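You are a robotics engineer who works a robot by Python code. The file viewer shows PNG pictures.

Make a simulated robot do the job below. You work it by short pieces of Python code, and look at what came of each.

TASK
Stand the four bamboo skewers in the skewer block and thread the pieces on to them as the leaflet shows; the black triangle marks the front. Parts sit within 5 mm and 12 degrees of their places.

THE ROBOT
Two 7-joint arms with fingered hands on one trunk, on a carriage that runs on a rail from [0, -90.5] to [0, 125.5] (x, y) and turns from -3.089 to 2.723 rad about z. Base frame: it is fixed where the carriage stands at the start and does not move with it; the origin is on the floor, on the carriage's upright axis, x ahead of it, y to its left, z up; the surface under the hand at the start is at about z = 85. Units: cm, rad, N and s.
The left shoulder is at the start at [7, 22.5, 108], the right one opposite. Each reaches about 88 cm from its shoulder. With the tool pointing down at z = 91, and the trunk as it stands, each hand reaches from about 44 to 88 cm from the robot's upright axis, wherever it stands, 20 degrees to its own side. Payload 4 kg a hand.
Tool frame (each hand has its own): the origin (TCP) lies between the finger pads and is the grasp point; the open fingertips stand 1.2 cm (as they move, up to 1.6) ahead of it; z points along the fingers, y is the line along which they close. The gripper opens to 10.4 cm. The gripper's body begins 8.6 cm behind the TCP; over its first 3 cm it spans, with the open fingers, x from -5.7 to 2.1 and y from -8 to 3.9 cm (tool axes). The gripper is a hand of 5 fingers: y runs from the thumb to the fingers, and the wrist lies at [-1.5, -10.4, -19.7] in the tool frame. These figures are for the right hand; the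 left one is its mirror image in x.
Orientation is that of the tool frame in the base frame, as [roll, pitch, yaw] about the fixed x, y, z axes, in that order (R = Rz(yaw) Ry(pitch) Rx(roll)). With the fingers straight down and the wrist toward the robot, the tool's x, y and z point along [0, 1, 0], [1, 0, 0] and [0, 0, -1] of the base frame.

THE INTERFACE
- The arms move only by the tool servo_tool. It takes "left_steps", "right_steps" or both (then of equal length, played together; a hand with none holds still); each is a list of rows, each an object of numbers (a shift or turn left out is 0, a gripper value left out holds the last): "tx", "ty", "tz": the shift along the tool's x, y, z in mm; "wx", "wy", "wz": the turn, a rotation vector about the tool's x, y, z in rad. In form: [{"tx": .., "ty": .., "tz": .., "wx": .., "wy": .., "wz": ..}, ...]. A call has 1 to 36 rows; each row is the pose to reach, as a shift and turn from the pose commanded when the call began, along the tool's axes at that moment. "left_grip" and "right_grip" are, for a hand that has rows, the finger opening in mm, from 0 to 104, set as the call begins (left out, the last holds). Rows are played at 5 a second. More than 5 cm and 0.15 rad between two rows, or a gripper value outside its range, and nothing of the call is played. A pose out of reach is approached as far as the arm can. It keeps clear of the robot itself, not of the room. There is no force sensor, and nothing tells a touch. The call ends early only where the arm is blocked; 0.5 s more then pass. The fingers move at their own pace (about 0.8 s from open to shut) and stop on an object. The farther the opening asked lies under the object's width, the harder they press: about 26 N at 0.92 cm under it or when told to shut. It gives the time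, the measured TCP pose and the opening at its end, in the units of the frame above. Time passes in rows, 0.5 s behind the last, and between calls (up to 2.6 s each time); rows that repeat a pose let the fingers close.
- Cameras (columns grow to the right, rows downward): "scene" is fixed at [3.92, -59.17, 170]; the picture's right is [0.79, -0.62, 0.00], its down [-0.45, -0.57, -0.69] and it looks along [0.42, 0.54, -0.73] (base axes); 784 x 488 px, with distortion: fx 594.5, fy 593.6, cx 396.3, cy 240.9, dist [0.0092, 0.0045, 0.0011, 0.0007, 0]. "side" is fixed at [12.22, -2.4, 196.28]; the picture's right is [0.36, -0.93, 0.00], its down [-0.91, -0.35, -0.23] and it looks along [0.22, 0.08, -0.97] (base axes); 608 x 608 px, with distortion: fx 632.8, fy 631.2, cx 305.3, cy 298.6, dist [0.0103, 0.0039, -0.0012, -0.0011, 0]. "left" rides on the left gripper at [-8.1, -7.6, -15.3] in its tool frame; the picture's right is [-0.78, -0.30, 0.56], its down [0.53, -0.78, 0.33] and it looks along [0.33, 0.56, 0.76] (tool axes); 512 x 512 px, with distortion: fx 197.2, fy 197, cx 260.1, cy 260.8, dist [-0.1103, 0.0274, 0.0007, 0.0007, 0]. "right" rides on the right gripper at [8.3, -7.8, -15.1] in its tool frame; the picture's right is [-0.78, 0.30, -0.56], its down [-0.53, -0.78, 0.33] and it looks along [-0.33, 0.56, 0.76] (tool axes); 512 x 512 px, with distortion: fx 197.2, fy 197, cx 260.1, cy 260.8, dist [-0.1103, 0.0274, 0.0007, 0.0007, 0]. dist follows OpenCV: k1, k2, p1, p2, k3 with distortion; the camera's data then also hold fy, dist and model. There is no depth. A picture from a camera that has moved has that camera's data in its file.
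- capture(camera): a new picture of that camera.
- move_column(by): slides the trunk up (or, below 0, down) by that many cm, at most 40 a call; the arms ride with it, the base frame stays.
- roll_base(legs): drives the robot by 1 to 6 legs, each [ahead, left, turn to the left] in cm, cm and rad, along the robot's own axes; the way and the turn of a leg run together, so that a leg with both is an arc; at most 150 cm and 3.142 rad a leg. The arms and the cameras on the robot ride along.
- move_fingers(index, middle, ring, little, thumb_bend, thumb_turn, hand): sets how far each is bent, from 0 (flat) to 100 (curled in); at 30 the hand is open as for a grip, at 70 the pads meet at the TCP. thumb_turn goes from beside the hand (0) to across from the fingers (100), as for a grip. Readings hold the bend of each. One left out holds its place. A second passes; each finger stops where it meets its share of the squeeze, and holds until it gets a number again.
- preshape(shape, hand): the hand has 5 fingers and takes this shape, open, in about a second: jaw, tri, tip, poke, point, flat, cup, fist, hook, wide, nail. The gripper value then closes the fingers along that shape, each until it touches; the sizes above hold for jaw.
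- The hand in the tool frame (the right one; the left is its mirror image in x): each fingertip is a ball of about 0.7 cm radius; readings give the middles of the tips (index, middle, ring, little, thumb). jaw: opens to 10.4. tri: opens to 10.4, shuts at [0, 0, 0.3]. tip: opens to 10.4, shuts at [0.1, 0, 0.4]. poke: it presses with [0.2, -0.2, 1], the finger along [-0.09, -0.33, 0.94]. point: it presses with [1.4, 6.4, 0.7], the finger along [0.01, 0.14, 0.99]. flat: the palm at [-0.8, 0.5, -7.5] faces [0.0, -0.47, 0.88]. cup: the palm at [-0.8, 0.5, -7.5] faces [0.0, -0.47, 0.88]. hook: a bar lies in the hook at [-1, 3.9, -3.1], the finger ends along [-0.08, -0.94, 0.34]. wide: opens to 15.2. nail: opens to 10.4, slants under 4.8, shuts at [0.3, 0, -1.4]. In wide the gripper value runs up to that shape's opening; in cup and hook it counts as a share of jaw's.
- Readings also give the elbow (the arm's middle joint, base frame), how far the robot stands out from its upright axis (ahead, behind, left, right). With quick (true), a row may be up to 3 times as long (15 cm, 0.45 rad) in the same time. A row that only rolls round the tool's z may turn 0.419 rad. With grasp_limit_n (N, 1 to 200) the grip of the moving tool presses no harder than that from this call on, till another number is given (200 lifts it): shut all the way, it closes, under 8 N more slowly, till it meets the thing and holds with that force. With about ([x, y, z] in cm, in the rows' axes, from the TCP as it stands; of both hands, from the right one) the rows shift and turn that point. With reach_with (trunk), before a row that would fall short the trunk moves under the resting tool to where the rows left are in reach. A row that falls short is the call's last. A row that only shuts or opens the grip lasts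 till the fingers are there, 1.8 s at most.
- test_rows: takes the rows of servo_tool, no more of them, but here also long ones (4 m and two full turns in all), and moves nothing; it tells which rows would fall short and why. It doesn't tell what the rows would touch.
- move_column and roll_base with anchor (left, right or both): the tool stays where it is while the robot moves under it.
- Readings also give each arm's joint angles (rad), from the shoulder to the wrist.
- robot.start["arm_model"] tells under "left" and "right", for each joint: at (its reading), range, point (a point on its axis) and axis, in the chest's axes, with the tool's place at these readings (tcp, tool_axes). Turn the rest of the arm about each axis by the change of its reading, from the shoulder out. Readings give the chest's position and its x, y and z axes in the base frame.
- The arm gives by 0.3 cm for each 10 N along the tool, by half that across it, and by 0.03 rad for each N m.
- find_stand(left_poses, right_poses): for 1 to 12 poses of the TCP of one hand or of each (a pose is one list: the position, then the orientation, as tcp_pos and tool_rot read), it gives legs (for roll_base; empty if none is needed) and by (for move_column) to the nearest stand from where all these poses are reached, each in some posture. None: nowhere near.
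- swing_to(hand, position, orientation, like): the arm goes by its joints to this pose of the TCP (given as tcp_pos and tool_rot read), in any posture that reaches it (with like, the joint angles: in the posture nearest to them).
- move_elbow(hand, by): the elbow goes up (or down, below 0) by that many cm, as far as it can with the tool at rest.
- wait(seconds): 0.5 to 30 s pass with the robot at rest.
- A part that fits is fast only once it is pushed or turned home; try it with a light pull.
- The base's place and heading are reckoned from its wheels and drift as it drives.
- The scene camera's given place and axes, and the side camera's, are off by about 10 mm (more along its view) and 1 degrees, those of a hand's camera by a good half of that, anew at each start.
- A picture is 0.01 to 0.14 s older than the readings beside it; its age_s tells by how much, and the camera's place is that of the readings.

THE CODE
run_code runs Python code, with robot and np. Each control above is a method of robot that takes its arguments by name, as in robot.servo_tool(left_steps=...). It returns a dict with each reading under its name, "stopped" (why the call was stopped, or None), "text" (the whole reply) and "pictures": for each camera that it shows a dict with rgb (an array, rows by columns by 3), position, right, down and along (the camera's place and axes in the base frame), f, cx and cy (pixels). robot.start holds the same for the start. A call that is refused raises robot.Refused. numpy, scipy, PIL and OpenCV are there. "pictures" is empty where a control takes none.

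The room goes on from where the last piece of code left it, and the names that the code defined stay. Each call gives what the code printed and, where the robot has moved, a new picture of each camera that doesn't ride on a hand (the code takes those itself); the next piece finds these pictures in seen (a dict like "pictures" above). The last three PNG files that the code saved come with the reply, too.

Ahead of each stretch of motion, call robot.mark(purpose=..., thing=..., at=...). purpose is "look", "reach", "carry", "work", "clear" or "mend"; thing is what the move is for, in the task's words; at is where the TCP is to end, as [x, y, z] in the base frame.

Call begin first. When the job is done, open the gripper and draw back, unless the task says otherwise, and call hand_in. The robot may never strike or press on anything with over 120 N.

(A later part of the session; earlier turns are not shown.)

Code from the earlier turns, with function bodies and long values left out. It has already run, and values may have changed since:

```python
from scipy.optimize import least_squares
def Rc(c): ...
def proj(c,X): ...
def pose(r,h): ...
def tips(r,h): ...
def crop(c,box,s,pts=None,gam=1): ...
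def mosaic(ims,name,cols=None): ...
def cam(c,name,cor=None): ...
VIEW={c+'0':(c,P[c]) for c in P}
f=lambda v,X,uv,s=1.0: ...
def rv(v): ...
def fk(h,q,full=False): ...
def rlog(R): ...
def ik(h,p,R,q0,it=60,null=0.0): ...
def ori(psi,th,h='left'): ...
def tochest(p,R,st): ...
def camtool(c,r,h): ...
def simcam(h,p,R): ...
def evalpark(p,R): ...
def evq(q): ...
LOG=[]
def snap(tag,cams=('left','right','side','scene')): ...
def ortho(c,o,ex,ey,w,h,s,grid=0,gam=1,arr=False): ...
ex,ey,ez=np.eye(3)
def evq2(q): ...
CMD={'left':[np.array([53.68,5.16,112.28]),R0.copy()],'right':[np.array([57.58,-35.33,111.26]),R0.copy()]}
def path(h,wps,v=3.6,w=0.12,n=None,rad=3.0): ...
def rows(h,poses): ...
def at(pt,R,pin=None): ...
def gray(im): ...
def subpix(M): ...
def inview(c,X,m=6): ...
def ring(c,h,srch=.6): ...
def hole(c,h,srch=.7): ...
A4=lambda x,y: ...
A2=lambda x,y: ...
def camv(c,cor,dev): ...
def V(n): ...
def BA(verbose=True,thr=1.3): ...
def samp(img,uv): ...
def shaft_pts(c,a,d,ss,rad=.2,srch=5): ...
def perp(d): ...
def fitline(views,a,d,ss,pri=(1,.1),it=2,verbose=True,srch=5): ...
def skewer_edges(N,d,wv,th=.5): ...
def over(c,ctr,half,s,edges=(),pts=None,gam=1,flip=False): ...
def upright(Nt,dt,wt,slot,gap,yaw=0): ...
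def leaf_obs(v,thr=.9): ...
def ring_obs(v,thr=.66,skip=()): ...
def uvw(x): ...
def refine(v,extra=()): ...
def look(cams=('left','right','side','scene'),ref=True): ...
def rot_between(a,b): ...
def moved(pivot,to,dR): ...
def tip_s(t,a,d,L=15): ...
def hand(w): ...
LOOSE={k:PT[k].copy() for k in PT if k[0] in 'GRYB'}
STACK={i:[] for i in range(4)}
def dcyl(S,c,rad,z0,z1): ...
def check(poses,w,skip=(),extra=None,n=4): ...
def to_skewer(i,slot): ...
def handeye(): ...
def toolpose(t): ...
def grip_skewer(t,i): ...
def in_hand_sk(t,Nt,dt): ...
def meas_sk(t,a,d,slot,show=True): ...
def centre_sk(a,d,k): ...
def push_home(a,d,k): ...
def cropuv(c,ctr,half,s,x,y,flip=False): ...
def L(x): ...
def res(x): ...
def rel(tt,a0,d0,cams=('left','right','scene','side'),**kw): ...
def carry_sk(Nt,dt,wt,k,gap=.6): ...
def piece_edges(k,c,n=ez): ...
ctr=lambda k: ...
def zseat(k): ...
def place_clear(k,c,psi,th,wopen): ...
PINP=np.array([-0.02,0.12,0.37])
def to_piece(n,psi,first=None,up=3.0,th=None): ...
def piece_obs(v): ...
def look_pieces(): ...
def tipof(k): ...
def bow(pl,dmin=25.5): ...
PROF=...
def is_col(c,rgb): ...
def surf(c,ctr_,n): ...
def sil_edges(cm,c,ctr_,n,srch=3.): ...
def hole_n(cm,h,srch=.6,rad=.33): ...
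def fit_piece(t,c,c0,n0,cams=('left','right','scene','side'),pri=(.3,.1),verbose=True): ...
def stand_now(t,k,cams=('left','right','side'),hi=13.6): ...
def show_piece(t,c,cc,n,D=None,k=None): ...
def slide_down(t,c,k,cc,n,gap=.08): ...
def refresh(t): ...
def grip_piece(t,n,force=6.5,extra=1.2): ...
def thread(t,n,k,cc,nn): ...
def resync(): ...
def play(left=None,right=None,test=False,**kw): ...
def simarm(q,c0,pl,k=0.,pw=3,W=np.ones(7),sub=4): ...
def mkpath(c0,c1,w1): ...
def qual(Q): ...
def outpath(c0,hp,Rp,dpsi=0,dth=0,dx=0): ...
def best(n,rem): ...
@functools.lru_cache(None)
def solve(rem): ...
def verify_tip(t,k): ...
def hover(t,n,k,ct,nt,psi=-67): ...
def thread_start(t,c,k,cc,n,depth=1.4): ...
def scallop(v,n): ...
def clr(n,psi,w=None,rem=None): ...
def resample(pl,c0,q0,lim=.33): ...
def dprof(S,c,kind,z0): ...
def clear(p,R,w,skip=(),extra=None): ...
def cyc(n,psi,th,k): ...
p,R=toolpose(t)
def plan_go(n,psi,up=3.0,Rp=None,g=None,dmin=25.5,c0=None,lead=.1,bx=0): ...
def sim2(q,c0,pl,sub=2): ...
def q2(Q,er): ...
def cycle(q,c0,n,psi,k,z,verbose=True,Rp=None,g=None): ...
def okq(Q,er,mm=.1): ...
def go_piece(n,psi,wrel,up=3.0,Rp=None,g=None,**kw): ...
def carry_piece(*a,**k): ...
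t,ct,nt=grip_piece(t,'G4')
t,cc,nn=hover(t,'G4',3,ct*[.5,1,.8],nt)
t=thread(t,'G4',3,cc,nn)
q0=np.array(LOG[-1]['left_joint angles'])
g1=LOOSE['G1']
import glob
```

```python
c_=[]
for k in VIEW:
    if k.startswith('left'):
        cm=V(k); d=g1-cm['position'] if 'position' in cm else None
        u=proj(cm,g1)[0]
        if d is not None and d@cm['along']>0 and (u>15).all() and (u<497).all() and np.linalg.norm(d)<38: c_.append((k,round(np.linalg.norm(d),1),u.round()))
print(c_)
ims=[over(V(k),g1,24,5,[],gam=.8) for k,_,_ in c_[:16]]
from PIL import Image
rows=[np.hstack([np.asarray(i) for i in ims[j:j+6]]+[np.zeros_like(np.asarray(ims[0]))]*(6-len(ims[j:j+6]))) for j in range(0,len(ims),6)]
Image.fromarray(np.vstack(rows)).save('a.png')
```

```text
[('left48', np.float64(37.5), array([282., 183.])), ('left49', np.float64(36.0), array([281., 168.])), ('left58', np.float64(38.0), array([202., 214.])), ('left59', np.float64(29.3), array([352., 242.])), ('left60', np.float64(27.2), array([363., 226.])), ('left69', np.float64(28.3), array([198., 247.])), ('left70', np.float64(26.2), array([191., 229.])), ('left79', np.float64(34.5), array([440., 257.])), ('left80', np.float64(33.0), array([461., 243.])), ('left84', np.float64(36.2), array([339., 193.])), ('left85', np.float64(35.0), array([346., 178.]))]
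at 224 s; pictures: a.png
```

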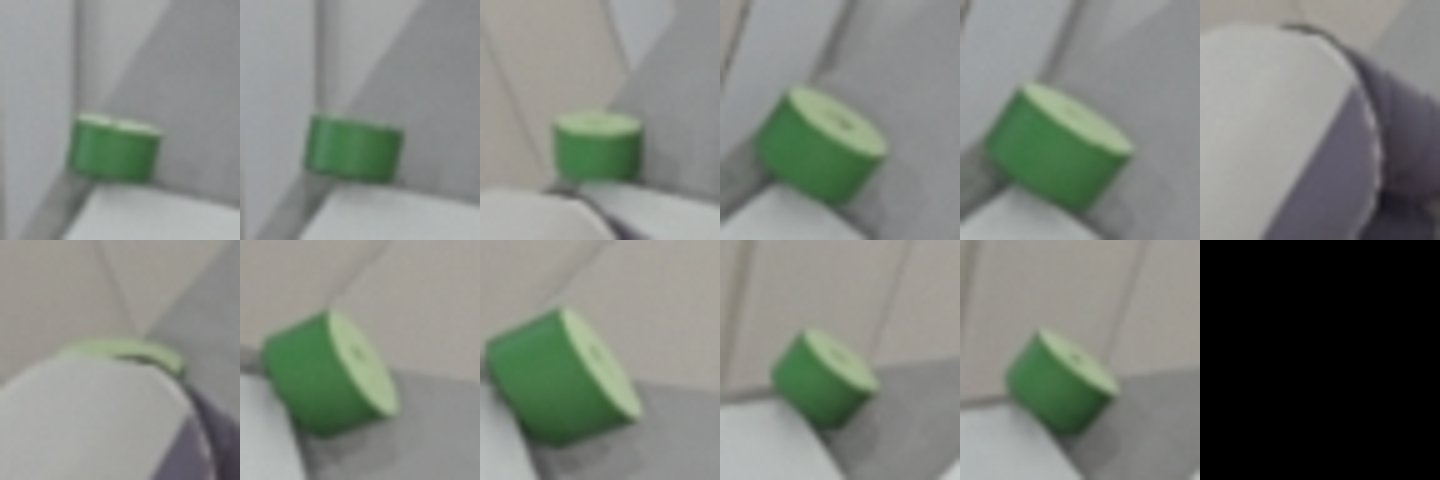

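```python
def fit_multi(views,c,c0,n0,so=1.0):
    hh=PROF[c][-1][0]; e1,e2=perp(n0); x=np.zeros(5+2*len(views))
    def L(x): n=n0+x[3]*e1+x[4]*e2; return c0+x[:3],n/np.linalg.norm(n)
    for it in range(4):
        cc,n=L(x); D=[]
        for j,v in enumerate(views):
            cm=V(v); D.append((v,cm,sil_edges(cm,c,cc,n,3.5 if it<2 else 2.5)))
        def res(x):
            cc,n=L(x); S=surf(c,cc,n); o=[x[5:]/so]
            for j,(v,cm,ed) in enumerate(D):
                if ed:
                    I=np.array([e[0] for e in ed]);J=np.array([e[1] for e in ed]);F=np.array([[e[2]] for e in ed])
                    u=proj(cm,S[I]*(1-F)+S[J]*F)+x[5+2*j:7+2*j]; o.append(((u-np.array([e[4] for e in ed]))*np.array([e[3] for e in ed])).sum(1)/.5)
            return np.concatenate(o)
        x=least_squares(res,x,loss='cauchy',f_scale=1.5).x
    cc,n=L(x); print([(v,len(ed or []),x[5+2*j:7+2*j].round(1).tolist()) for j,(v,cm,ed) in enumerate(D)]); return cc,n,x[5:].reshape(-1,2)
vs=['left48','left49','left59','left60','left79','left80','left84','left85','side'+t,'scene'+t]
n0=np.array([np.sin(.49),0,np.cos(.49)]); gc,gn,offs=fit_multi(vs,'G',g1-n0*.9,n0)
print(gc,gn,'tilt',np.degrees(np.arccos(gn[2])),'toward',np.degrees(np.arctan2(gn[1],gn[0])),'lowest z',surf('G',gc,gn)[:,2].min(),'top hole',gc+gn*.9)
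E=piece_edges('G',gc,gn)
ims=[np.asarray(over(V(k),gc,18,8,E,gam=.8)) for k in vs]
Image.fromarray(np.vstack([np.hstack(ims[:5]),np.hstack(ims[5:])])).save('a.png')
```

```text
[('left48', 37, [0.3, -0.1]), ('left49', 39, [0.4, 0.1]), ('left59', 46, [0.1, 0.1]), ('left60', 46, [0.5, -0.3]), ('left79', 48, [-0.1, -0.1]), ('left80', 51, [0.3, -0.2]), ('left84', 40, [-0.4, -0.3]), ('left85', 41, [-0.2, -0.5]), ('side88', 39, [0.1, 0.4]), ('scene88', 30, [-0.3, -0.1])]
[53.47 43.39 86.34] [ 0.48 -0.01  0.88] tilt 28.502215451696717 toward -1.6554404110087104 lowest z 84.77677450098547 top hole [53.9  43.38 87.13]
at 224 s; pictures: a.png
```

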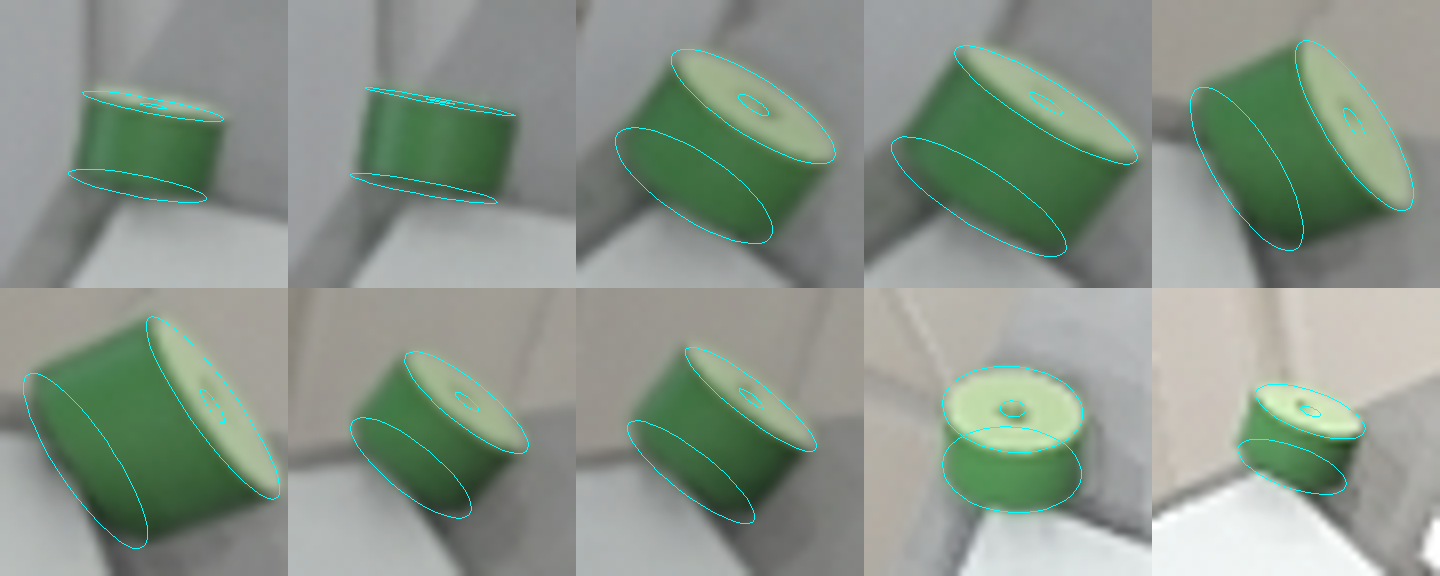

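```python
G1C,G1N=gc.copy(),gn.copy(); LOOSE['G1']=gc+gn*.9
def g1pose(psi,th=33): return rot_between(ez,G1N)@ori(psi,th), G1C+G1N*.25
for psi in (-30,-20,-10,0,10,20):
    Rp,g=g1pose(psi); pg=at(g,Rp,PINP); o=clear(pg,Rp,4.4,skip=['G1','table']); S=hand(4.4); W_=pg+S[:,:3]@Rp.T
    print(psi,sorted([(round(float(v),2),k) for k,v in o.items()])[:2],'lowest',(W_[:,2]-S[:,3]).min().round(2),'over mat',(W_[:,2]-S[:,3])[W_[:,0]-S[:,3]<52].min().round(2))
    cycle(q0,CMD['left'],'G1',psi,0,98,Rp=Rp,g=g)
print()
for psi in (45,50,55):
    print(clr('G3',psi,4.2)); q,c0=cycle(q0,CMD['left'],'G3',psi,0,98)
q,c0=cycle(q0,CMD['left'],'G3',50,0,98,False)
for n,psi,k,z in [('Y2',-22.5,1,98.7),('B3',-10,2,98),('R2',20,3,97.8)]:
    q,c0=cycle(q,c0,n,psi,k,z)
rem=['B2','B3','R1','R2','Y3','G1']
for n in ('B2','B3','R2','R1'):
    print(n,[(psi,clr(n,psi,rem=rem)[0]) for psi in range(-30,51,10)])
```

```text
-30 [(2.99, 'leaflet'), (7.0, 'R1')] lowest 85.15 over mat 86.53
G1 -30 go: marg 0.30(j4) q7 1.68 q2max 1.25 step 0.27 err 0.73 [ 0.93  0.74 -0.65  0.03  1.07 -0.7   0.36] | back: marg 0.07(j6) q7 2.05 q2max 1.38 step 0.29 err 0.05 [ 0.43  0.27 -1.46  2.09 -0.33 -1.61  2.05]
-20 [(2.54, 'leaflet'), (6.26, 'R1')] lowest 85.37 over mat 86.3
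G1 -20 go: marg 0.70(j4) q7 1.71 q2max 1.21 step 0.19 err 0.00 [ 0.73  0.83 -0.65  0.44  0.78 -0.78  0.93] | back: marg 0.07(j6) q7 2.03 q2max 1.32 step 0.24 err 0.00 [ 0.41  0.27 -1.44  2.09 -0.34 -1.6   2.03]
-10 [(1.3, 'leaflet'), (5.69, 'R1')] lowest 85.6 over mat 87.56
G1 -10 go: marg 0.71(j4) q7 1.75 q2max 1.17 step 0.19 err 0.00 [ 0.69  0.82 -0.62  0.54  0.54 -0.87  1.26] | back: marg 0.06(j6) q7 2.02 q2max 1.25 step 0.23 err 0.00 [ 0.4   0.26 -1.43  2.09 -0.35 -1.59  2.02]
0 [(-0.03, 'leaflet'), (5.36, 'R1')] lowest 85.79 over mat 88.72
G1 0 go: marg 0.71(j4) q7 1.80 q2max 1.12 step 0.19 err 0.00 [ 0.7   0.77 -0.6   0.54  0.34 -0.96  1.5 ] | back: marg 0.05(j6) q7 2.01 q2max 1.16 step 0.23 err 0.00 [ 0.39  0.26 -1.42  2.09 -0.36 -1.59  2.01]
10 [(-1.42, 'leaflet'), (5.04, 'R1')] lowest 85.53 over mat 88.94
G1 10 go: marg 0.70(j4) q7 1.85 q2max 1.06 step 0.20 err 0.00 [ 0.75  0.7  -0.6   0.44  0.16 -1.03  1.69] | back: marg 0.04(j6) q7 2.00 q2max 1.07 step 0.25 err 0.00 [ 0.38  0.26 -1.41  2.09 -0.36 -1.59  2.  ]
20 [(-2.45, 'leaflet'), (4.68, 'R1')] lowest 85.28 over mat 86.56
G1 20 go: marg 0.35(j4) q7 1.90 q2max 1.00 step 0.25 err 0.41 [ 0.93  0.55 -0.62  0.09 -0.02 -0.98  1.86] | back: marg 0.00(j1) q7 3.00 q2max 2.57 step 4.12 err 185.69 [-1.15 -0.4  -2.57  0.03 -2.86 -2.01  3.  ]

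[('B3', 0.54), ('Y2', 1.65), ('Y3', 1.75)]
G3 45 go: marg 0.24(j6) q7 2.64 q2max 0.77 step 0.08 err 0.00 [ 0.01  0.57 -0.14  1.53 -0.24 -1.69  2.64] | back: marg 0.07(j6) q7 2.63 q2max 0.65 step 0.13 err 0.00 [ 0.25  0.23 -1.29  2.09 -0.43 -1.53  1.87]
[('B3', 0.79), ('Y2', 1.47), ('B2', 1.85)]
G3 50 go: marg 0.19(j6) q7 2.66 q2max 0.75 step 0.09 err 0.00 [ 0.05  0.53 -0.12  1.48 -0.27 -1.74  2.66] | back: marg 0.05(j6) q7 2.65 q2max 0.61 step 0.13 err 0.00 [ 0.25  0.23 -1.29  2.09 -0.43 -1.53  1.87]
[('B3', 0.94), ('Y2', 1.32), ('B2', 1.94)]
G3 55 go: marg 0.14(j6) q7 2.69 q2max 0.74 step 0.09 err 0.00 [ 0.1   0.49 -0.1   1.43 -0.29 -1.78  2.69] | back: marg 0.03(j6) q7 2.68 q2max 0.58 step 0.13 err 0.00 [ 0.25  0.23 -1.29  2.09 -0.43 -1.53  1.87]
Y2 -22.5 go: marg 0.44(j4) q7 2.60 q2max 1.39 step 0.13 err 0.00 [ 0.08  1.22 -0.81  1.57 -0.07 -0.67  2.6 ] | back: marg 0.21(j6) q7 2.60 q2max 1.36 step 0.12 err 0.00 [ 0.47  0.37 -1.33  2.11 -0.22 -1.5   1.99]
B3 -10 go: marg 0.46(j4) q7 2.93 q2max 1.42 step 0.12 err 0.00 [ 0.13  1.28 -1.05  1.81 -0.12 -1.03  2.93] | back: marg 0.36(j6) q7 2.93 q2max 1.39 step 0.10 err 0.00 [ 0.57  0.51 -1.32  2.08 -0.1  -1.36  2.02]
R2 20 go: marg 0.50(j4) q7 3.00 q2max 1.49 step 0.51 err 0.00 [-0.34  1.17 -0.34  1.62  0.1  -1.13  2.85] | back: marg 0.40(j4) q7 2.91 q2max 1.38 step 0.11 err 0.00 [ 0.39  0.51 -0.99  2.01 -0.03 -1.22  1.74]
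B2 [(-30, ('R2', -0.85)), (-20, ('R2', -0.85)), (-10, ('R2', -0.81)), (0, ('R2', -0.33)), (10, ('R2', 0.18)), (20, ('R2', 0.6)), (30, ('R2', 1.06)), (40, ('R2', 1.54)), (50, ('R2', 2.03))]
B3 [(-30, ('B2', 3.09)), (-20, ('B2', 3.93)), (-10, ('B2', 4.75)), (0, ('Y3', 4.92)), (10, ('Y3', 5.16)), (20, ('Y3', 5.51)), (30, ('B2', 5.93)), (40, ('B2', 6.13)), (50, ('B2', 6.45))]
R2 [(-30, ('B2', -0.21)), (-20, ('B2', -0.46)), (-10, ('B2', -0.56)), (0, ('B2', -0.54)), (10, ('B2', -0.39)), (20, ('B2', -0.13)), (30, ('B2', 0.22)), (40, ('B2', 0.62)), (50, ('B2', 0.62))]
R1 [(-30, ('R2', 1.08)), (-20, ('R2', 1.12)), (-10, ('R2', 1.32)), (0, ('R2', 1.65)), (10, ('R2', 1.07)), (20, ('R2', 0.15)), (30, ('R2', -0.27)), (40, ('R2', -0.54)), (50, ('R2', -0.78))]
at 224 s; pictures: none, as the robot has not moved
```

```python
Rp,g=g1pose(-10)
t=go_piece('G1',-10,4.4,up=3.2,Rp=Rp,g=g); print(refresh(t))
cc,nn,D=fit_piece(t,'G',G1C,G1N,cams=('left',),pri=(.15,.02)); print(cc,nn)
p,R=toolpose(t); print('pinch-to-target',R.T@(cc+nn*.25-p)-PINP)
E=piece_edges('G',G1C,G1N)
mosaic([over(V('left'+t),G1C,60,5,E,gam=.7),over(V('side'+t),G1C,50,6,E),over(V('scene'+t),G1C,40,7,E)],'a.png')
```

```text
Traceback (most recent call last):
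  File "code122", line 2, in <module>
    t=go_piece('G1',-10,4.4,up=3.2,Rp=Rp,g=g); print(refresh(t))
  File "code112", line 7, in go_piece
    c0_,c1=check(pl[:4],wrel,n=3),check(pl[4:],wrel,n=3); tx=play(pl,test=True); Q,er=sim2(LOG[-1]['left_joint angles'],CMD['left'],pl)
                                                             ~~~~^^^^^^^^^^^^^^
  File "code80", line 9, in play
    r=_play(left,right,test,**kw)
  File "code15", line 27, in play
    if left is not None: a['left_steps']=rows('left',left)
                                         ~~~~^^^^^^^^^^^^^
TypeError: 'list' object is not callable
at 224 s; pictures: none, as the robot has not moved
```

```python
import linecache,re,types,builtins,dis
src={}
for i in range(1,123):
    L_=linecache.getlines('code%d'%i)
    if L_: src[i]=''.join(L_)
print([i for i in src if re.search(r'^def rows\(',src[i],re.M)])
for i in src:
    m=re.search(r'^def rows\(.*?(?=^\S)',src[i][src[i].find('def rows('):],re.M|re.S) if 'def rows(' in src[i] else None
    if m: print(i,m.group(0))
def gl(code):
    s={x.argval for x in dis.get_instructions(code) if x.opname=='LOAD_GLOBAL'}
    for c in code.co_consts:
        if isinstance(c,types.CodeType): s|=gl(c)
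    return s
seen_=set(); todo=['go_piece','grip_piece','hover','thread','refresh','look','look_pieces','cycle','fit_multi','clr']; data_={}
while todo:
    x=todo.pop()
    if x in seen_ or hasattr(builtins,x): continue
    seen_.add(x); v=globals().get(x,'MISSING')
    if isinstance(v,types.FunctionType) and v.__code__.co_filename.startswith('code'): todo+=list(gl(v.__code__))
    else: data_[x]=type(v).__name__
print(data_)
```

```text
[15]
15 def rows(h,poses):
    p0,R0_=CMD[h]; out=[]
    for p,R in poses:
        t=R0_.T@(p-p0)*10; w=rlog(R0_.T@R)
        out.append(dict(zip(['tx','ty','tz','wx','wy','wz'],[round(float(x),4) for x in t]+[round(float(x),6) for x in w])))
    return out

{'LOOSE': 'dict', 'ez': 'ndarray', 'GZ': 'dict', 'TH': 'int', 'PIN': 'ndarray', 'np': 'module', 'PINP': 'ndarray', 'GW': 'dict', 'la': 'ndarray', 'L0': 'ndarray', 'STACK': 'dict', 'PROF': 'dict', 'STAND': 'dict', 'ZM': 'float', 'lb': 'ndarray', 'nf': 'ndarray', 'ax': 'ndarray', 'Bc': 'ndarray', 'DIM': 'dict', 'least_squares': 'function', 'AN': 'ndarray', 'ConvexHull': 'type', 'gaussian_filter1d': 'function', 'map_coordinates': 'function', 'VIEW': 'dict', 'DEV': 'dict', 'cv2': 'module', 'Rot': 'type', 'COR': 'dict', 'WR': 'ndarray', 'SH': 'ndarray', 'ex': 'ndarray', 'Slerp': 'type', 'CMD': 'dict', 'rgL': 'ndarray', 'OFF': 'ndarray', 'AM': 'dict', 'PT': 'dict', 'FIX': 'dict', 'Image': 'module', 'ImageDraw': 'module', 'FE': 'list', 'robot': 'Robot', 'RD': 'dict', 'LOG': 'list', 'NT': 'list', 'ey': 'ndarray', 'CT': 'dict', 'ERR': 'list', 'HIST': 'list', 'rows': 'list', 'H': 'ndarray', 'NAME': 'dict'}
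at 224 s; pictures: none, as the robot has not moved
```

```python
def rows(h,poses):
    p0,R0_=CMD[h]; out=[]
    for p,R in poses:
        t=R0_.T@(p-p0)*10; w=rlog(R0_.T@R)
        out.append(dict(zip(['tx','ty','tz','wx','wy','wz'],[round(float(x),4) for x in t]+[round(float(x),6) for x in w])))
    return out
print(CMD['left'][0],toolpose(t)[0]); assert np.linalg.norm(CMD['left'][0]-toolpose(t)[0])<.5
Rp,g=g1pose(-10)
t=go_piece('G1',-10,4.4,up=3.2,Rp=Rp,g=g); print(refresh(t))
cc,nn,D=fit_piece(t,'G',G1C,G1N,cams=('left',),pri=(.15,.02)); print(cc,nn)
p,R=toolpose(t); print('pinch-to-target',R.T@(cc+nn*.25-p)-PINP)
E=piece_edges('G',G1C,G1N)
mosaic([over(V('left'+t),G1C,60,4,E,gam=.7),over(V('side'+t),G1C,40,6,E),over(V('scene'+t),G1C,40,6,E)],'a.png')
```

```text
[ 49.72 -23.88  96.07] [ 49.81 -23.96  96.06]
22 [('S3', (0.47, 0)), ('S2', (1.28, 0)), ('block', (5.21, 0))] [('G1', (0.82, 17)), ('leaflet', (2.67, 13)), ('table', (2.8, 17))] every row is in reach marg 0.71(j4) q7 1.75 q2max 1.17 step 0.19 err 0.00 [ 0.65  0.9  -0.61  0.71  0.56 -0.97  1.3 ]
t 229.4 left n 22 at [53.64 43.19 90.09] err [ 0.11 -0.11 -0.04] mrad [-3. -3. -6.] open 4.48 q [ 0.64  0.89 -0.57  0.7   0.54 -0.97  1.28]
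['B2', 'G1', 'R1', 'R2', 'Y3']
fit [('left', 31, [0.1, 0.0])] shift [-0.22 -0.03  0.08]
[53.25 43.37 86.42] [ 0.47 -0.    0.88]
pinch-to-target [0.84 0.33 3.11]
at 229 s; pictures: scene, side, a.png
```

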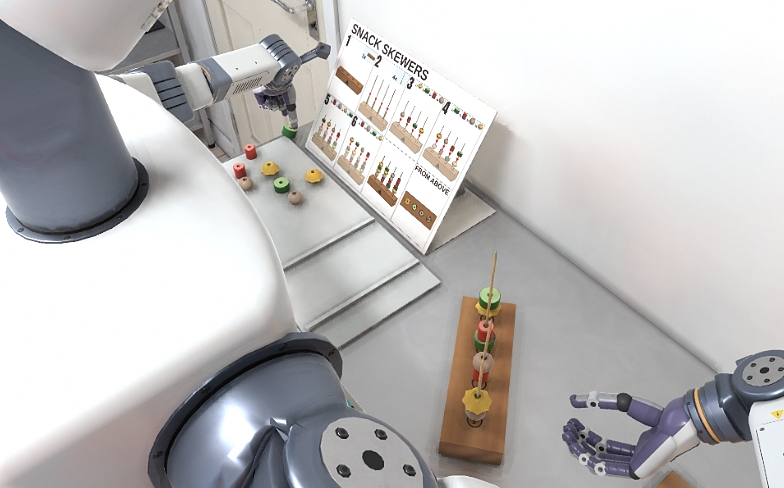

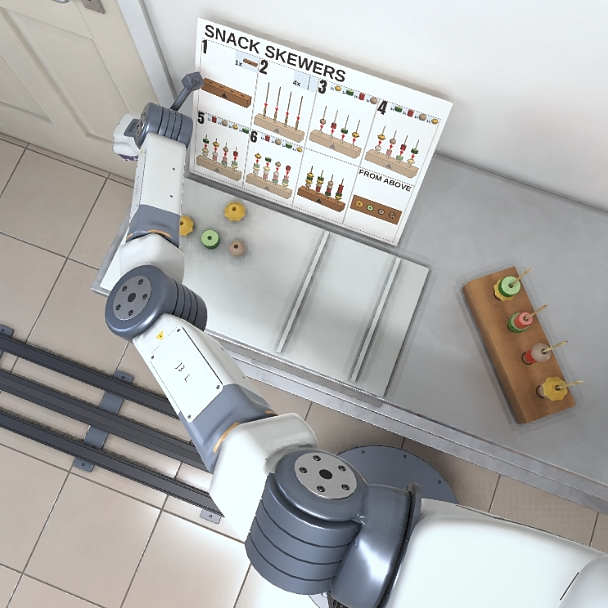

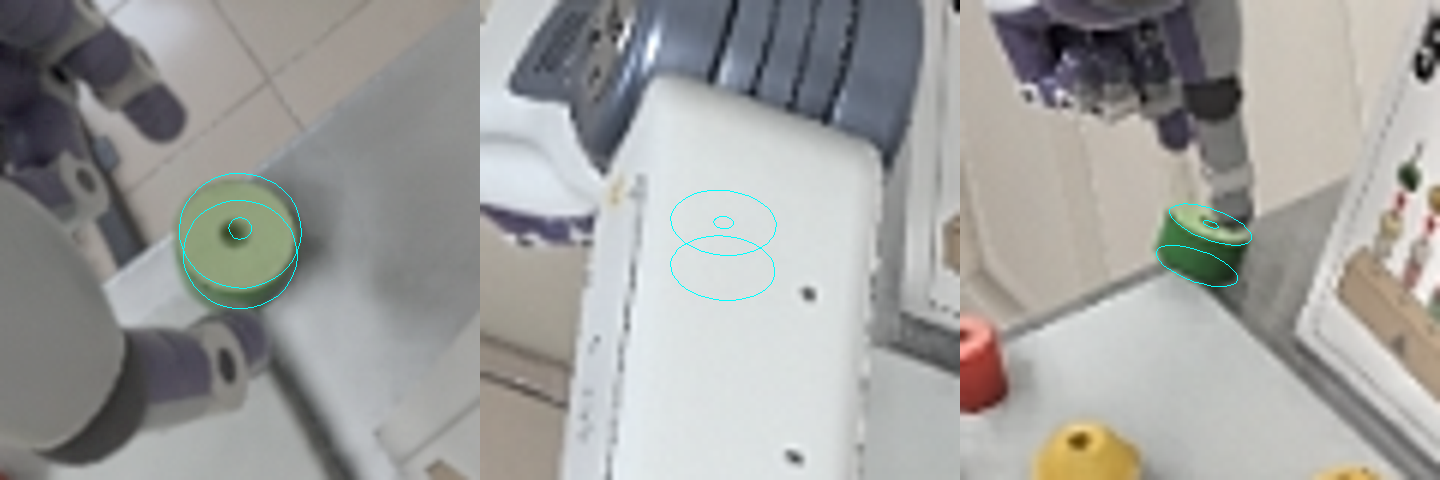

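```python
gcen=(G1C+cc)/2; p,R=toolpose(t); dl=gcen+G1N*.15-(p+R@PINP); print(dl)
pc,Rc_=CMD['left']; pl=[(pc+dl*np.array([a_,a_,b_]),Rc_) for a_,b_ in[(.8,.22),(1,.55),(1,.85),(1,1)]]
print(check(pl,4.4,skip=['G1','table'],n=2),play(pl,test=True).split('\n')[0])
r=play(pl)
t=look_pieces(); p,R=toolpose(t); c2,n2,D=fit_piece(t,'G',gcen,G1N,cams=('left',),pri=(.12,.02)); print('centre in tool',R.T@(c2-p),'axis',R.T@n2)
E=piece_edges('G',gcen,G1N)
mosaic([over(V('left'+t),gcen,48,5,E,gam=.7),over(V('scene'+t),gcen,30,8,E)],'a.png')
assert np.linalg.norm((R.T@(c2-p)-PINP)[:2])<.4
r=play([tuple(CMD['left'])],left_grip=0,grasp_limit_n=6.5); T=np.array(r['left_fingertips'])[[0,4]]; print(T.tolist(),'dist %.2f'%np.linalg.norm(T[0]-T[1]))
LOOSE.pop('G1'); t=look_pieces(); p,R=toolpose(t)
cc,nn,D=fit_piece(t,'G',gcen,G1N,cams=('left','scene'),pri=(.2,.06)); ct,nt=R.T@(cc-p),R.T@nn; print('moved',cc-gcen,ct,nt)
E=piece_edges('G',cc,nn); mosaic([over(V('left'+t),cc,48,5,E,gam=.7),over(V('scene'+t),cc,30,8,E)],'b.png')
```

```text
[-0.48  0.2  -3.32]
[('leaflet', (1.66, 3)), ('R1', (5.32, 3))] every row is in reach
t 230.8 left n 4 at [53.14 43.42 87.03] err [ 0.09 -0.09  0.21] mrad [-4. -4. -6.] open 4.49 q [ 0.67  0.82 -0.57  0.55  0.52 -0.86  1.24]
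fit [('left', 61, [0.4, 0.1])] shift [-0.22 -0.05  0.  ]
centre in tool [0.07 0.01 0.49] axis [-0.54  0.01 -0.84]
t 232.6 left n 1 at [53.17 43.46 86.74] err [ 0.12 -0.05 -0.08] mrad [-3. -3. -6.] open 2.6 q [ 0.67  0.82 -0.57  0.54  0.52 -0.86  1.24]
[[0.02, 1.74, 0.41], [0.0, -2.24, 0.26]] dist 3.98
fit [('left', 49, [0.5, 0.1]), ('scene', 13, None)] shift [-0.05 -0.22  0.24]
moved [-0.05 -0.22  0.24] [-0.11 -0.15  0.12] [-0.51  0.08 -0.86]
at 233 s; pictures: scene, side, a.png, b.png
```

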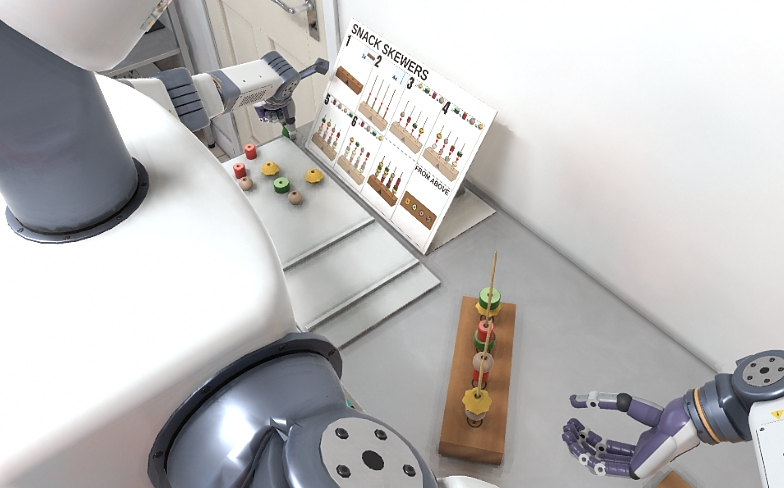

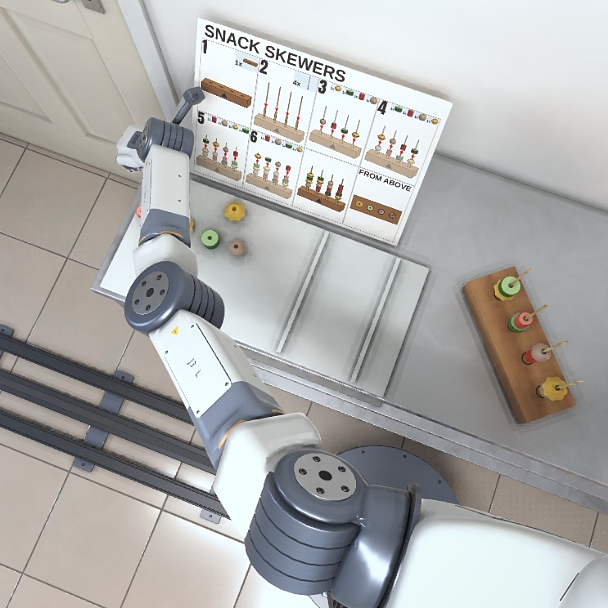

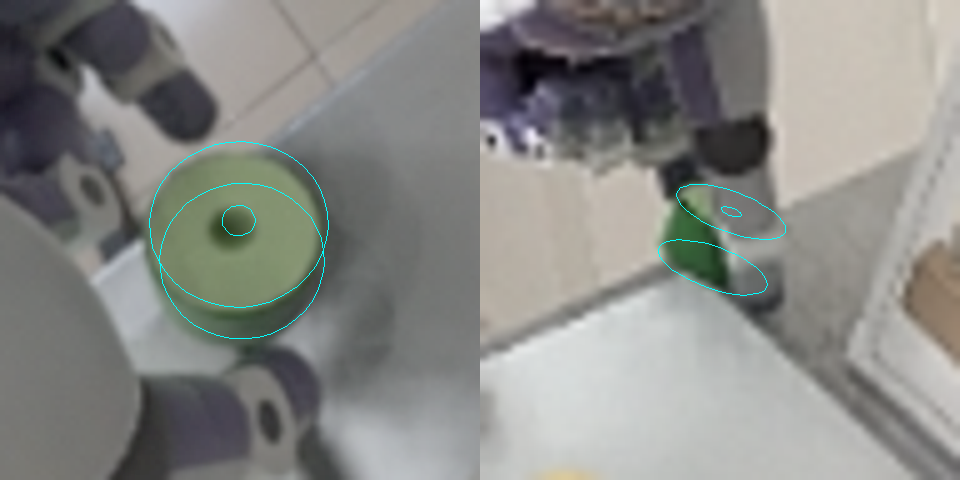

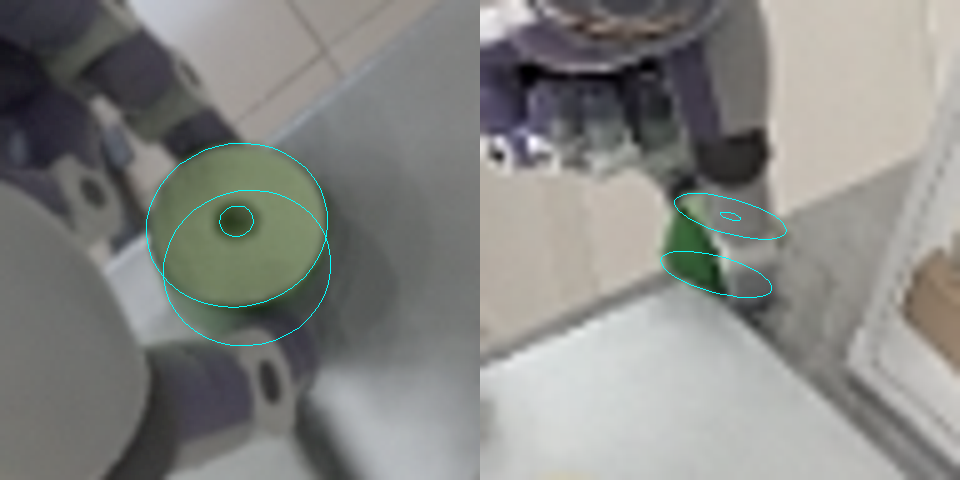

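```python
ct=np.array([-.05,-.1,.25]); nt=np.array([-.53,.04,-.85]); nt/=np.linalg.norm(nt)
t,cc,nn=hover(t,'G1',0,ct,nt,psi=-70); print(refresh(t))
```

```text
skewer lean [-1.77 -0.02] foot [-0.02 -0.02  2.  ]
27 step 3.8 [('table', (-0.29, 0)), ('S0', (-0.08, 26)), ('leaflet', (2.03, 0))] [('S0', (1.47, 22)), ('S1', (2.03, 22))] every row is in reach
model: marg 0.12(j6) q7 1.90 q2max 1.24 step 0.23 err 0.00 [ 0.46  0.15 -1.3   2.3  -0.28 -1.85  1.76]
t 238.5 left n 27 at [ 36.07 -35.37 108.56] err [ 0.04 -0.09  0.02] mrad [ 1.  4. -3.] open 2.59 q [ 0.48  0.15 -1.31  2.3  -0.26 -1.86  1.78]
[[0.02, 1.74, 0.41], [0.0, -2.24, 0.26]]
fit [('left', 64, [-0.0, 0.4]), ('right', 29, None), ('scene', 29, [0.3, 0.1]), ('side', 0, None)] shift [ 0.07 -0.    0.01]
in hand [-0.08 -0.04  0.25] [-0.56  0.02 -0.83] shaft px {'right': np.float64(0.08), 'scene': np.float64(4.17)} bore mouth - tip [ 0.09 -0.13  0.75] tilt [ 1.32 -1.74]
[]
at 238 s; pictures: scene, side, a.png
```

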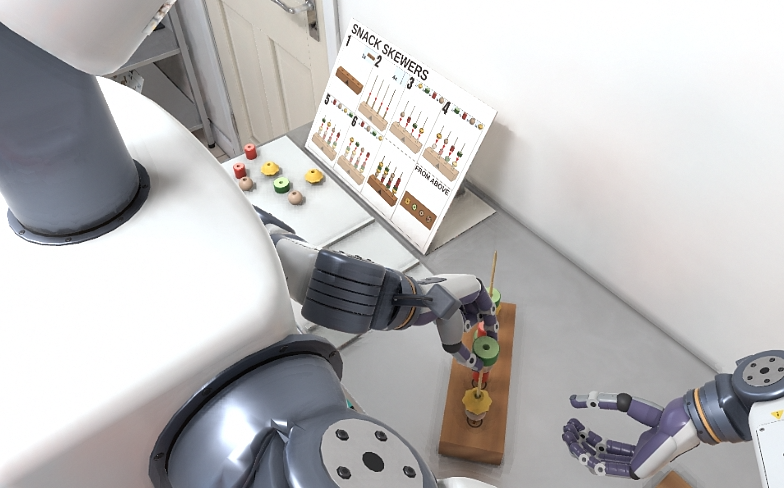

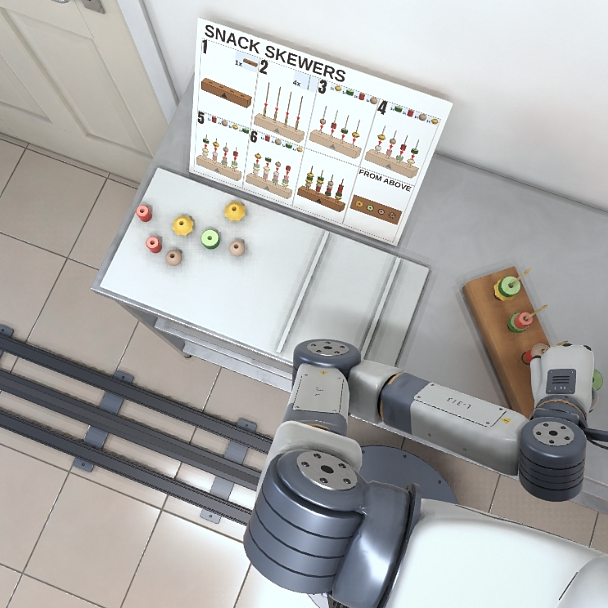

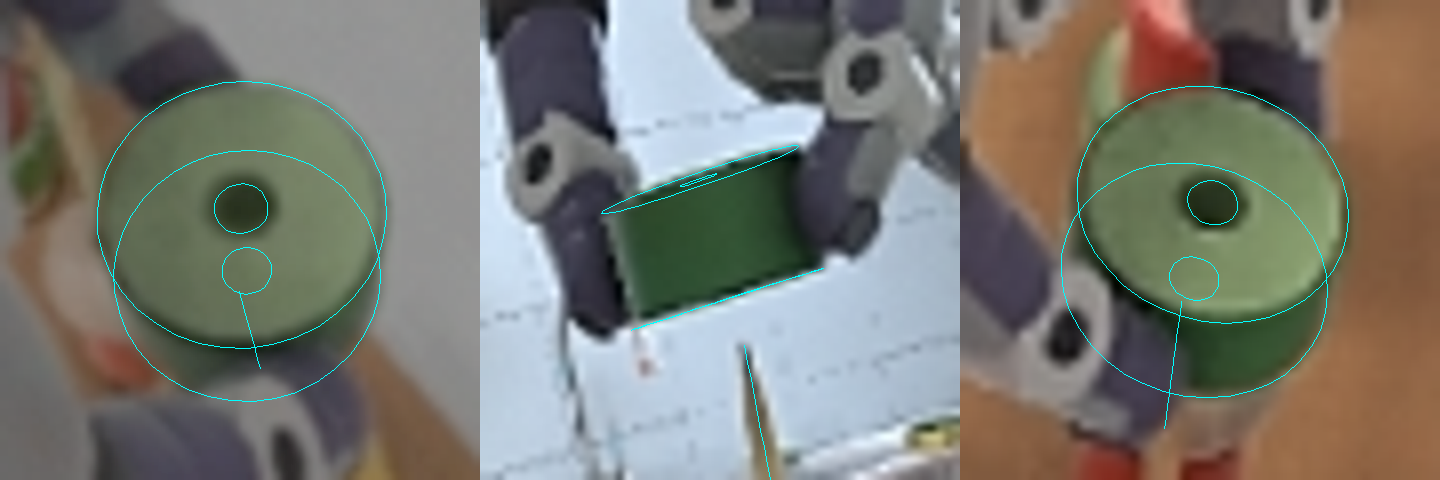

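```python
t=thread(t,'G1',0,cc,nn); print(STACK, refresh(t))
q0=np.array(LOG[-1]['left_joint angles'])
for psi in (-50,-45,-40,-35,-30): print(clr('Y2',psi,4.5)[:2],end=' '); cycle(q0,CMD['left'],'Y2',psi,1,98.7)
rem=['B2','B3','R1','R2','Y2','G3']
print([(psi,clr('Y3',psi,4.5)[0]) for psi in range(-40,61,10)])
```

```text
t 240.0 left n 6 at [ 36.13 -35.08 106.49] err [0.05 0.02 0.12] mrad [-4.  4. -3.] open 2.71 q [ 0.44  0.23 -1.33  2.29 -0.29 -1.72  1.86]
[[0.02, 1.74, 0.41], [-0.04, -2.41, 0.24]]
fit [('left', 63, [0.1, 0.1]), ('right', 29, None), ('scene', 31, [0.4, 0.0]), ('side', 0, [0.2, 0.4])] shift [-0.03  0.02 -0.  ]
moved in hand [ 0.02 -0.02 -0.02] turned 1.8 mouth under tip 1.45 centre off shaft [-0.    0.08] shaft px {'right': np.float64(-0.7), 'scene': np.float64(3.89)} tilt [-3.12 -1.34]
[('S1', (1.02, 7)), ('S2', (6.49, 7))] every row is in reach
t 241.8 left n 8 at [ 36.35 -35.46  98.17] err [ 0.16 -0.11  0.04] mrad [ 1.  0. -1.] open 2.71 q [ 0.37  0.3  -1.38  2.11 -0.35 -1.5   1.97]
[[0.02, 1.74, 0.41], [-0.04, -2.41, 0.24]]
fit [('left', 52, None), ('right', 28, None), ('scene', 29, None), ('side', 0, None)] shift [-0.01  0.01 -0.09]
moved in hand [ 0.06 -0.01  0.06] bottom over seat 0.04 centre off shaft [-0.09  0.  ] tilt [-1.15 -0.74]
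{0: ['B1', 'Y1', 'G1'], 1: ['R4', 'B4'], 2: ['G2', 'R3'], 3: ['Y4', 'G4']} []
[('G3', 1.25), ('Y3', 1.28)] Y2 -50 go: marg 0.44(j4) q7 2.75 q2max 1.48 step 0.14 err 0.00 [ 0.14  1.28 -0.89  1.38 -0.49 -0.1   2.75] | back: marg 0.21(j6) q7 2.75 q2max 1.48 step 0.14 err 0.00 [ 0.62  0.4  -1.48  2.11 -0.15 -1.53  2.14]
[('G3', 0.88), ('Y3', 1.04)] Y2 -45 go: marg 0.44(j4) q7 2.74 q2max 1.48 step 0.14 err 0.00 [ 0.2   1.29 -0.98  1.43 -0.39 -0.21  2.74] | back: marg 0.21(j6) q7 2.73 q2max 1.47 step 0.14 err 0.00 [ 0.6   0.39 -1.46  2.11 -0.16 -1.53  2.11]
[('G3', 0.63), ('Y3', 0.93)] Y2 -40 go: marg 0.44(j4) q7 2.72 q2max 1.47 step 0.13 err 0.00 [ 0.22  1.3  -1.03  1.47 -0.3  -0.32  2.72] | back: marg 0.21(j6) q7 2.71 q2max 1.45 step 0.13 err 0.00 [ 0.58  0.39 -1.44  2.11 -0.17 -1.52  2.1 ]
[('G3', 0.48), ('Y3', 0.96)] Y2 -35 go: marg 0.44(j4) q7 2.71 q2max 1.46 step 0.13 err 0.00 [ 0.24  1.29 -1.04  1.51 -0.23 -0.42  2.71] | back: marg 0.21(j6) q7 2.70 q2max 1.44 step 0.13 err 0.00 [ 0.58  0.39 -1.44  2.11 -0.17 -1.52  2.09]
[('G3', 0.33), ('Y3', 1.06)] Y2 -30 go: marg 0.44(j4) q7 2.71 q2max 1.44 step 0.13 err 0.00 [ 0.24  1.28 -1.04  1.54 -0.17 -0.53  2.71] | back: marg 0.21(j6) q7 2.70 q2max 1.42 step 0.12 err 0.00 [ 0.57  0.39 -1.43  2.11 -0.17 -1.52  2.09]
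[(-40, ('R2', -0.6)), (-30, ('R2', -0.85)), (-20, ('R2', -0.87)), (-10, ('R2', -0.87)), (0, ('R2', -0.69)), (10, ('B2', -0.63)), (20, ('B2', -0.88)), (30, ('B2', -0.88)), (40, ('B2', -0.53)), (50, ('B2', -0.23)), (60, ('B2', 0.39))]
at 242 s; pictures: scene, side, a.png
```

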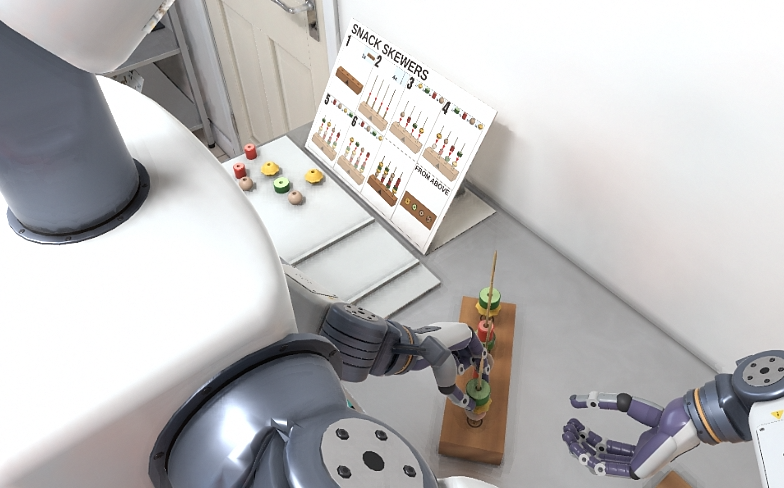

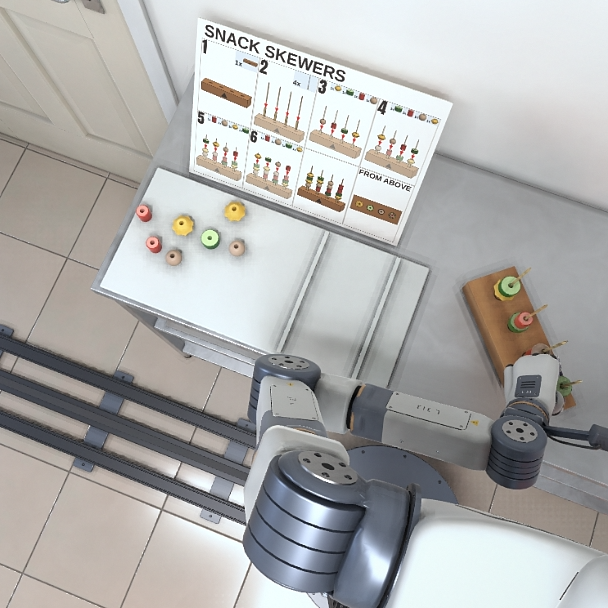

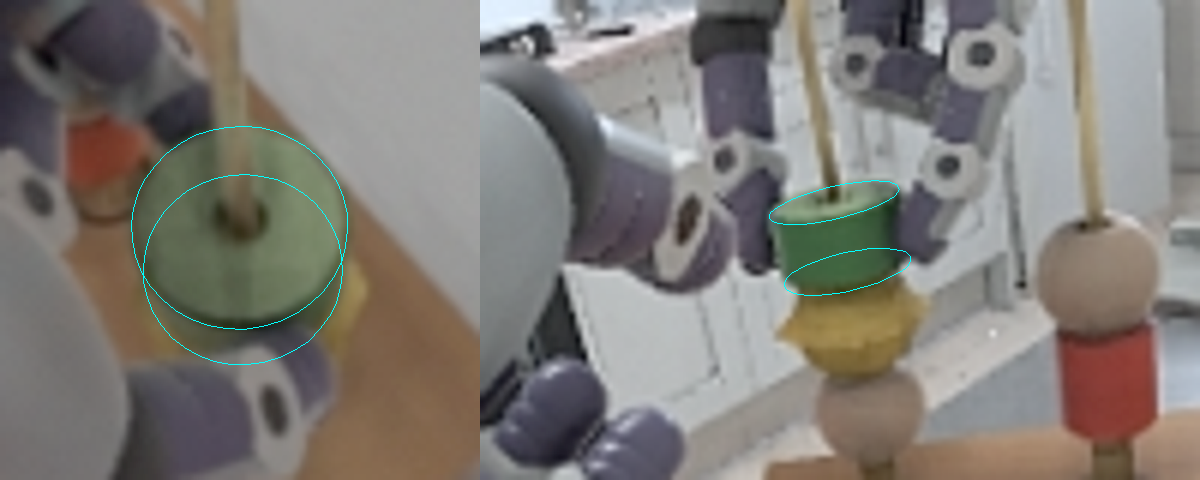

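```python
t=go_piece('Y2',-36,4.2); print(refresh(t))
t,ct,nt=grip_piece(t,'Y2',extra=.9); print(ct,nt)
```

```text
21 [('S0', (0.35, 0)), ('S1', (0.8, 0)), ('S2', (6.32, 3))] [('Y2', (1.79, 16)), ('Y3', (3.01, 16)), ('B3', (3.33, 16))] every row is in reach marg 0.44(j4) q7 2.67 q2max 1.46 step 0.13 err 0.00 [ 0.26  1.37 -1.06  1.59 -0.16 -0.43  2.67]
t 247.2 left n 21 at [48.41 25.73 90.69] err [ 0.   -0.12  0.09] mrad [-4.  4. -1.] open 4.28 q [ 0.28  1.37 -1.07  1.59 -0.14 -0.43  2.65]
['B2', 'G3', 'Y2', 'Y3']
delta [-0.08  0.27 -2.97]
[('table', (0.58, 2)), ('G3', (0.6, 2)), ('Y3', (0.75, 2))]
t 248.1 left n 3 at [48.44 26.14 87.63] err [0.11 0.02 0.  ] mrad [-3.  6. -2.] open 4.58 q [ 0.24  1.3  -1.04  1.5  -0.22 -0.39  2.69]
t 249.6 left n 1 at [48.4  26.16 87.6 ] err [ 0.07  0.04 -0.03] mrad [-2.  5. -0.] open 2.67 q [ 0.24  1.29 -1.04  1.49 -0.22 -0.39  2.69]
[[-0.04, 1.95, 0.41], [0.08, -2.11, 0.27]] dist 4.06
fit [('left', 54, [-0.1, -0.0]), ('side', 0, None), ('scene', 19, [0.2, 0.0])] shift [ 0.09  0.08 -0.05]
on mat: moved [ 0.1   0.1  -0.05] tilt [-1.52  2.07]
[-0.06  0.11  0.45] [-0.51  0.01 -0.86]
at 250 s; pictures: scene, side, b.png
```

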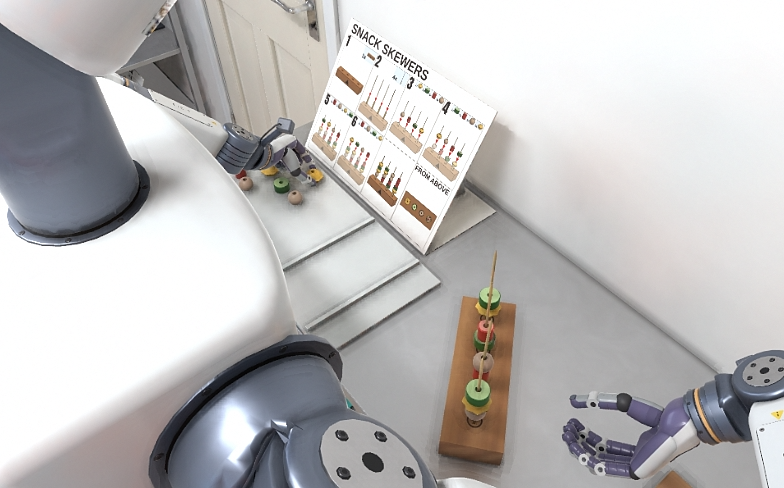

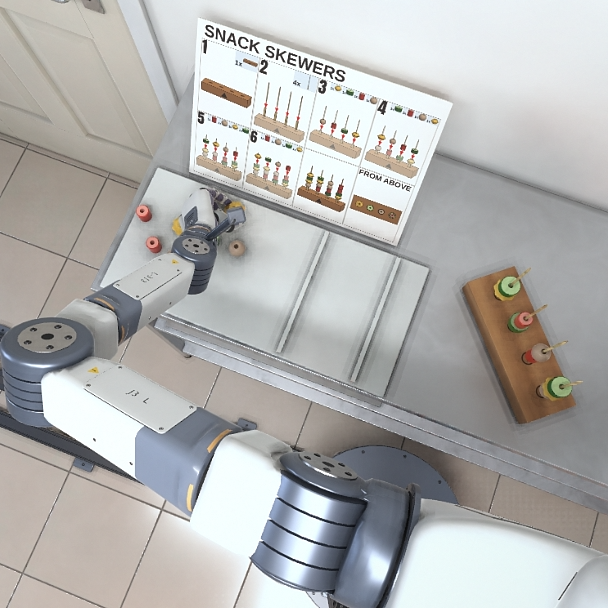

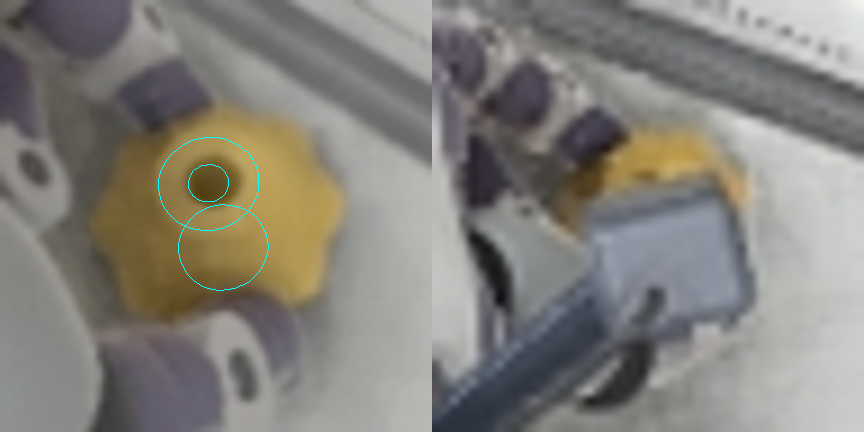

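```python
t,cc,nn=hover(t,'Y2',1,ct,nt); print(refresh(t))
```

```text
skewer lean [0.23 0.06] foot [0.06 0.02 2.  ]
21 step 3.9 [('S1', (-0.05, 20)), ('table', (0.06, 0)), ('Y3', (1.21, 0))] [('S1', (1.34, 16)), ('S2', (2.38, 16))] every row is in reach
model: marg 0.16(j6) q7 2.70 q2max 1.45 step 0.13 err 0.00 [ 0.72  0.29 -1.31  2.28  0.02 -1.85  1.96]
t 254.4 left n 21 at [ 41.05 -31.87 109.17] err [ 0.23 -0.03  0.06] mrad [-1.  2.  1.] open 2.67 q [ 0.72  0.29 -1.3   2.28  0.03 -1.85  1.96]
[[-0.04, 1.95, 0.41], [0.08, -2.11, 0.27]]
fit [('left', 54, [-0.0, 0.0]), ('right', 51, None), ('scene', 24, [0.1, -0.4]), ('side', 0, None)] shift [ 0.   -0.04  0.09]
in hand [-0.13  0.1   0.39] [-0.53 -0.   -0.85] shaft px {'right': np.float64(0.15), 'scene': np.float64(1.93)} bore mouth - tip [ 0.13 -0.02  0.8 ] tilt [ 1.28 -0.99]
[]
at 254 s; pictures: scene, side, a.png
```

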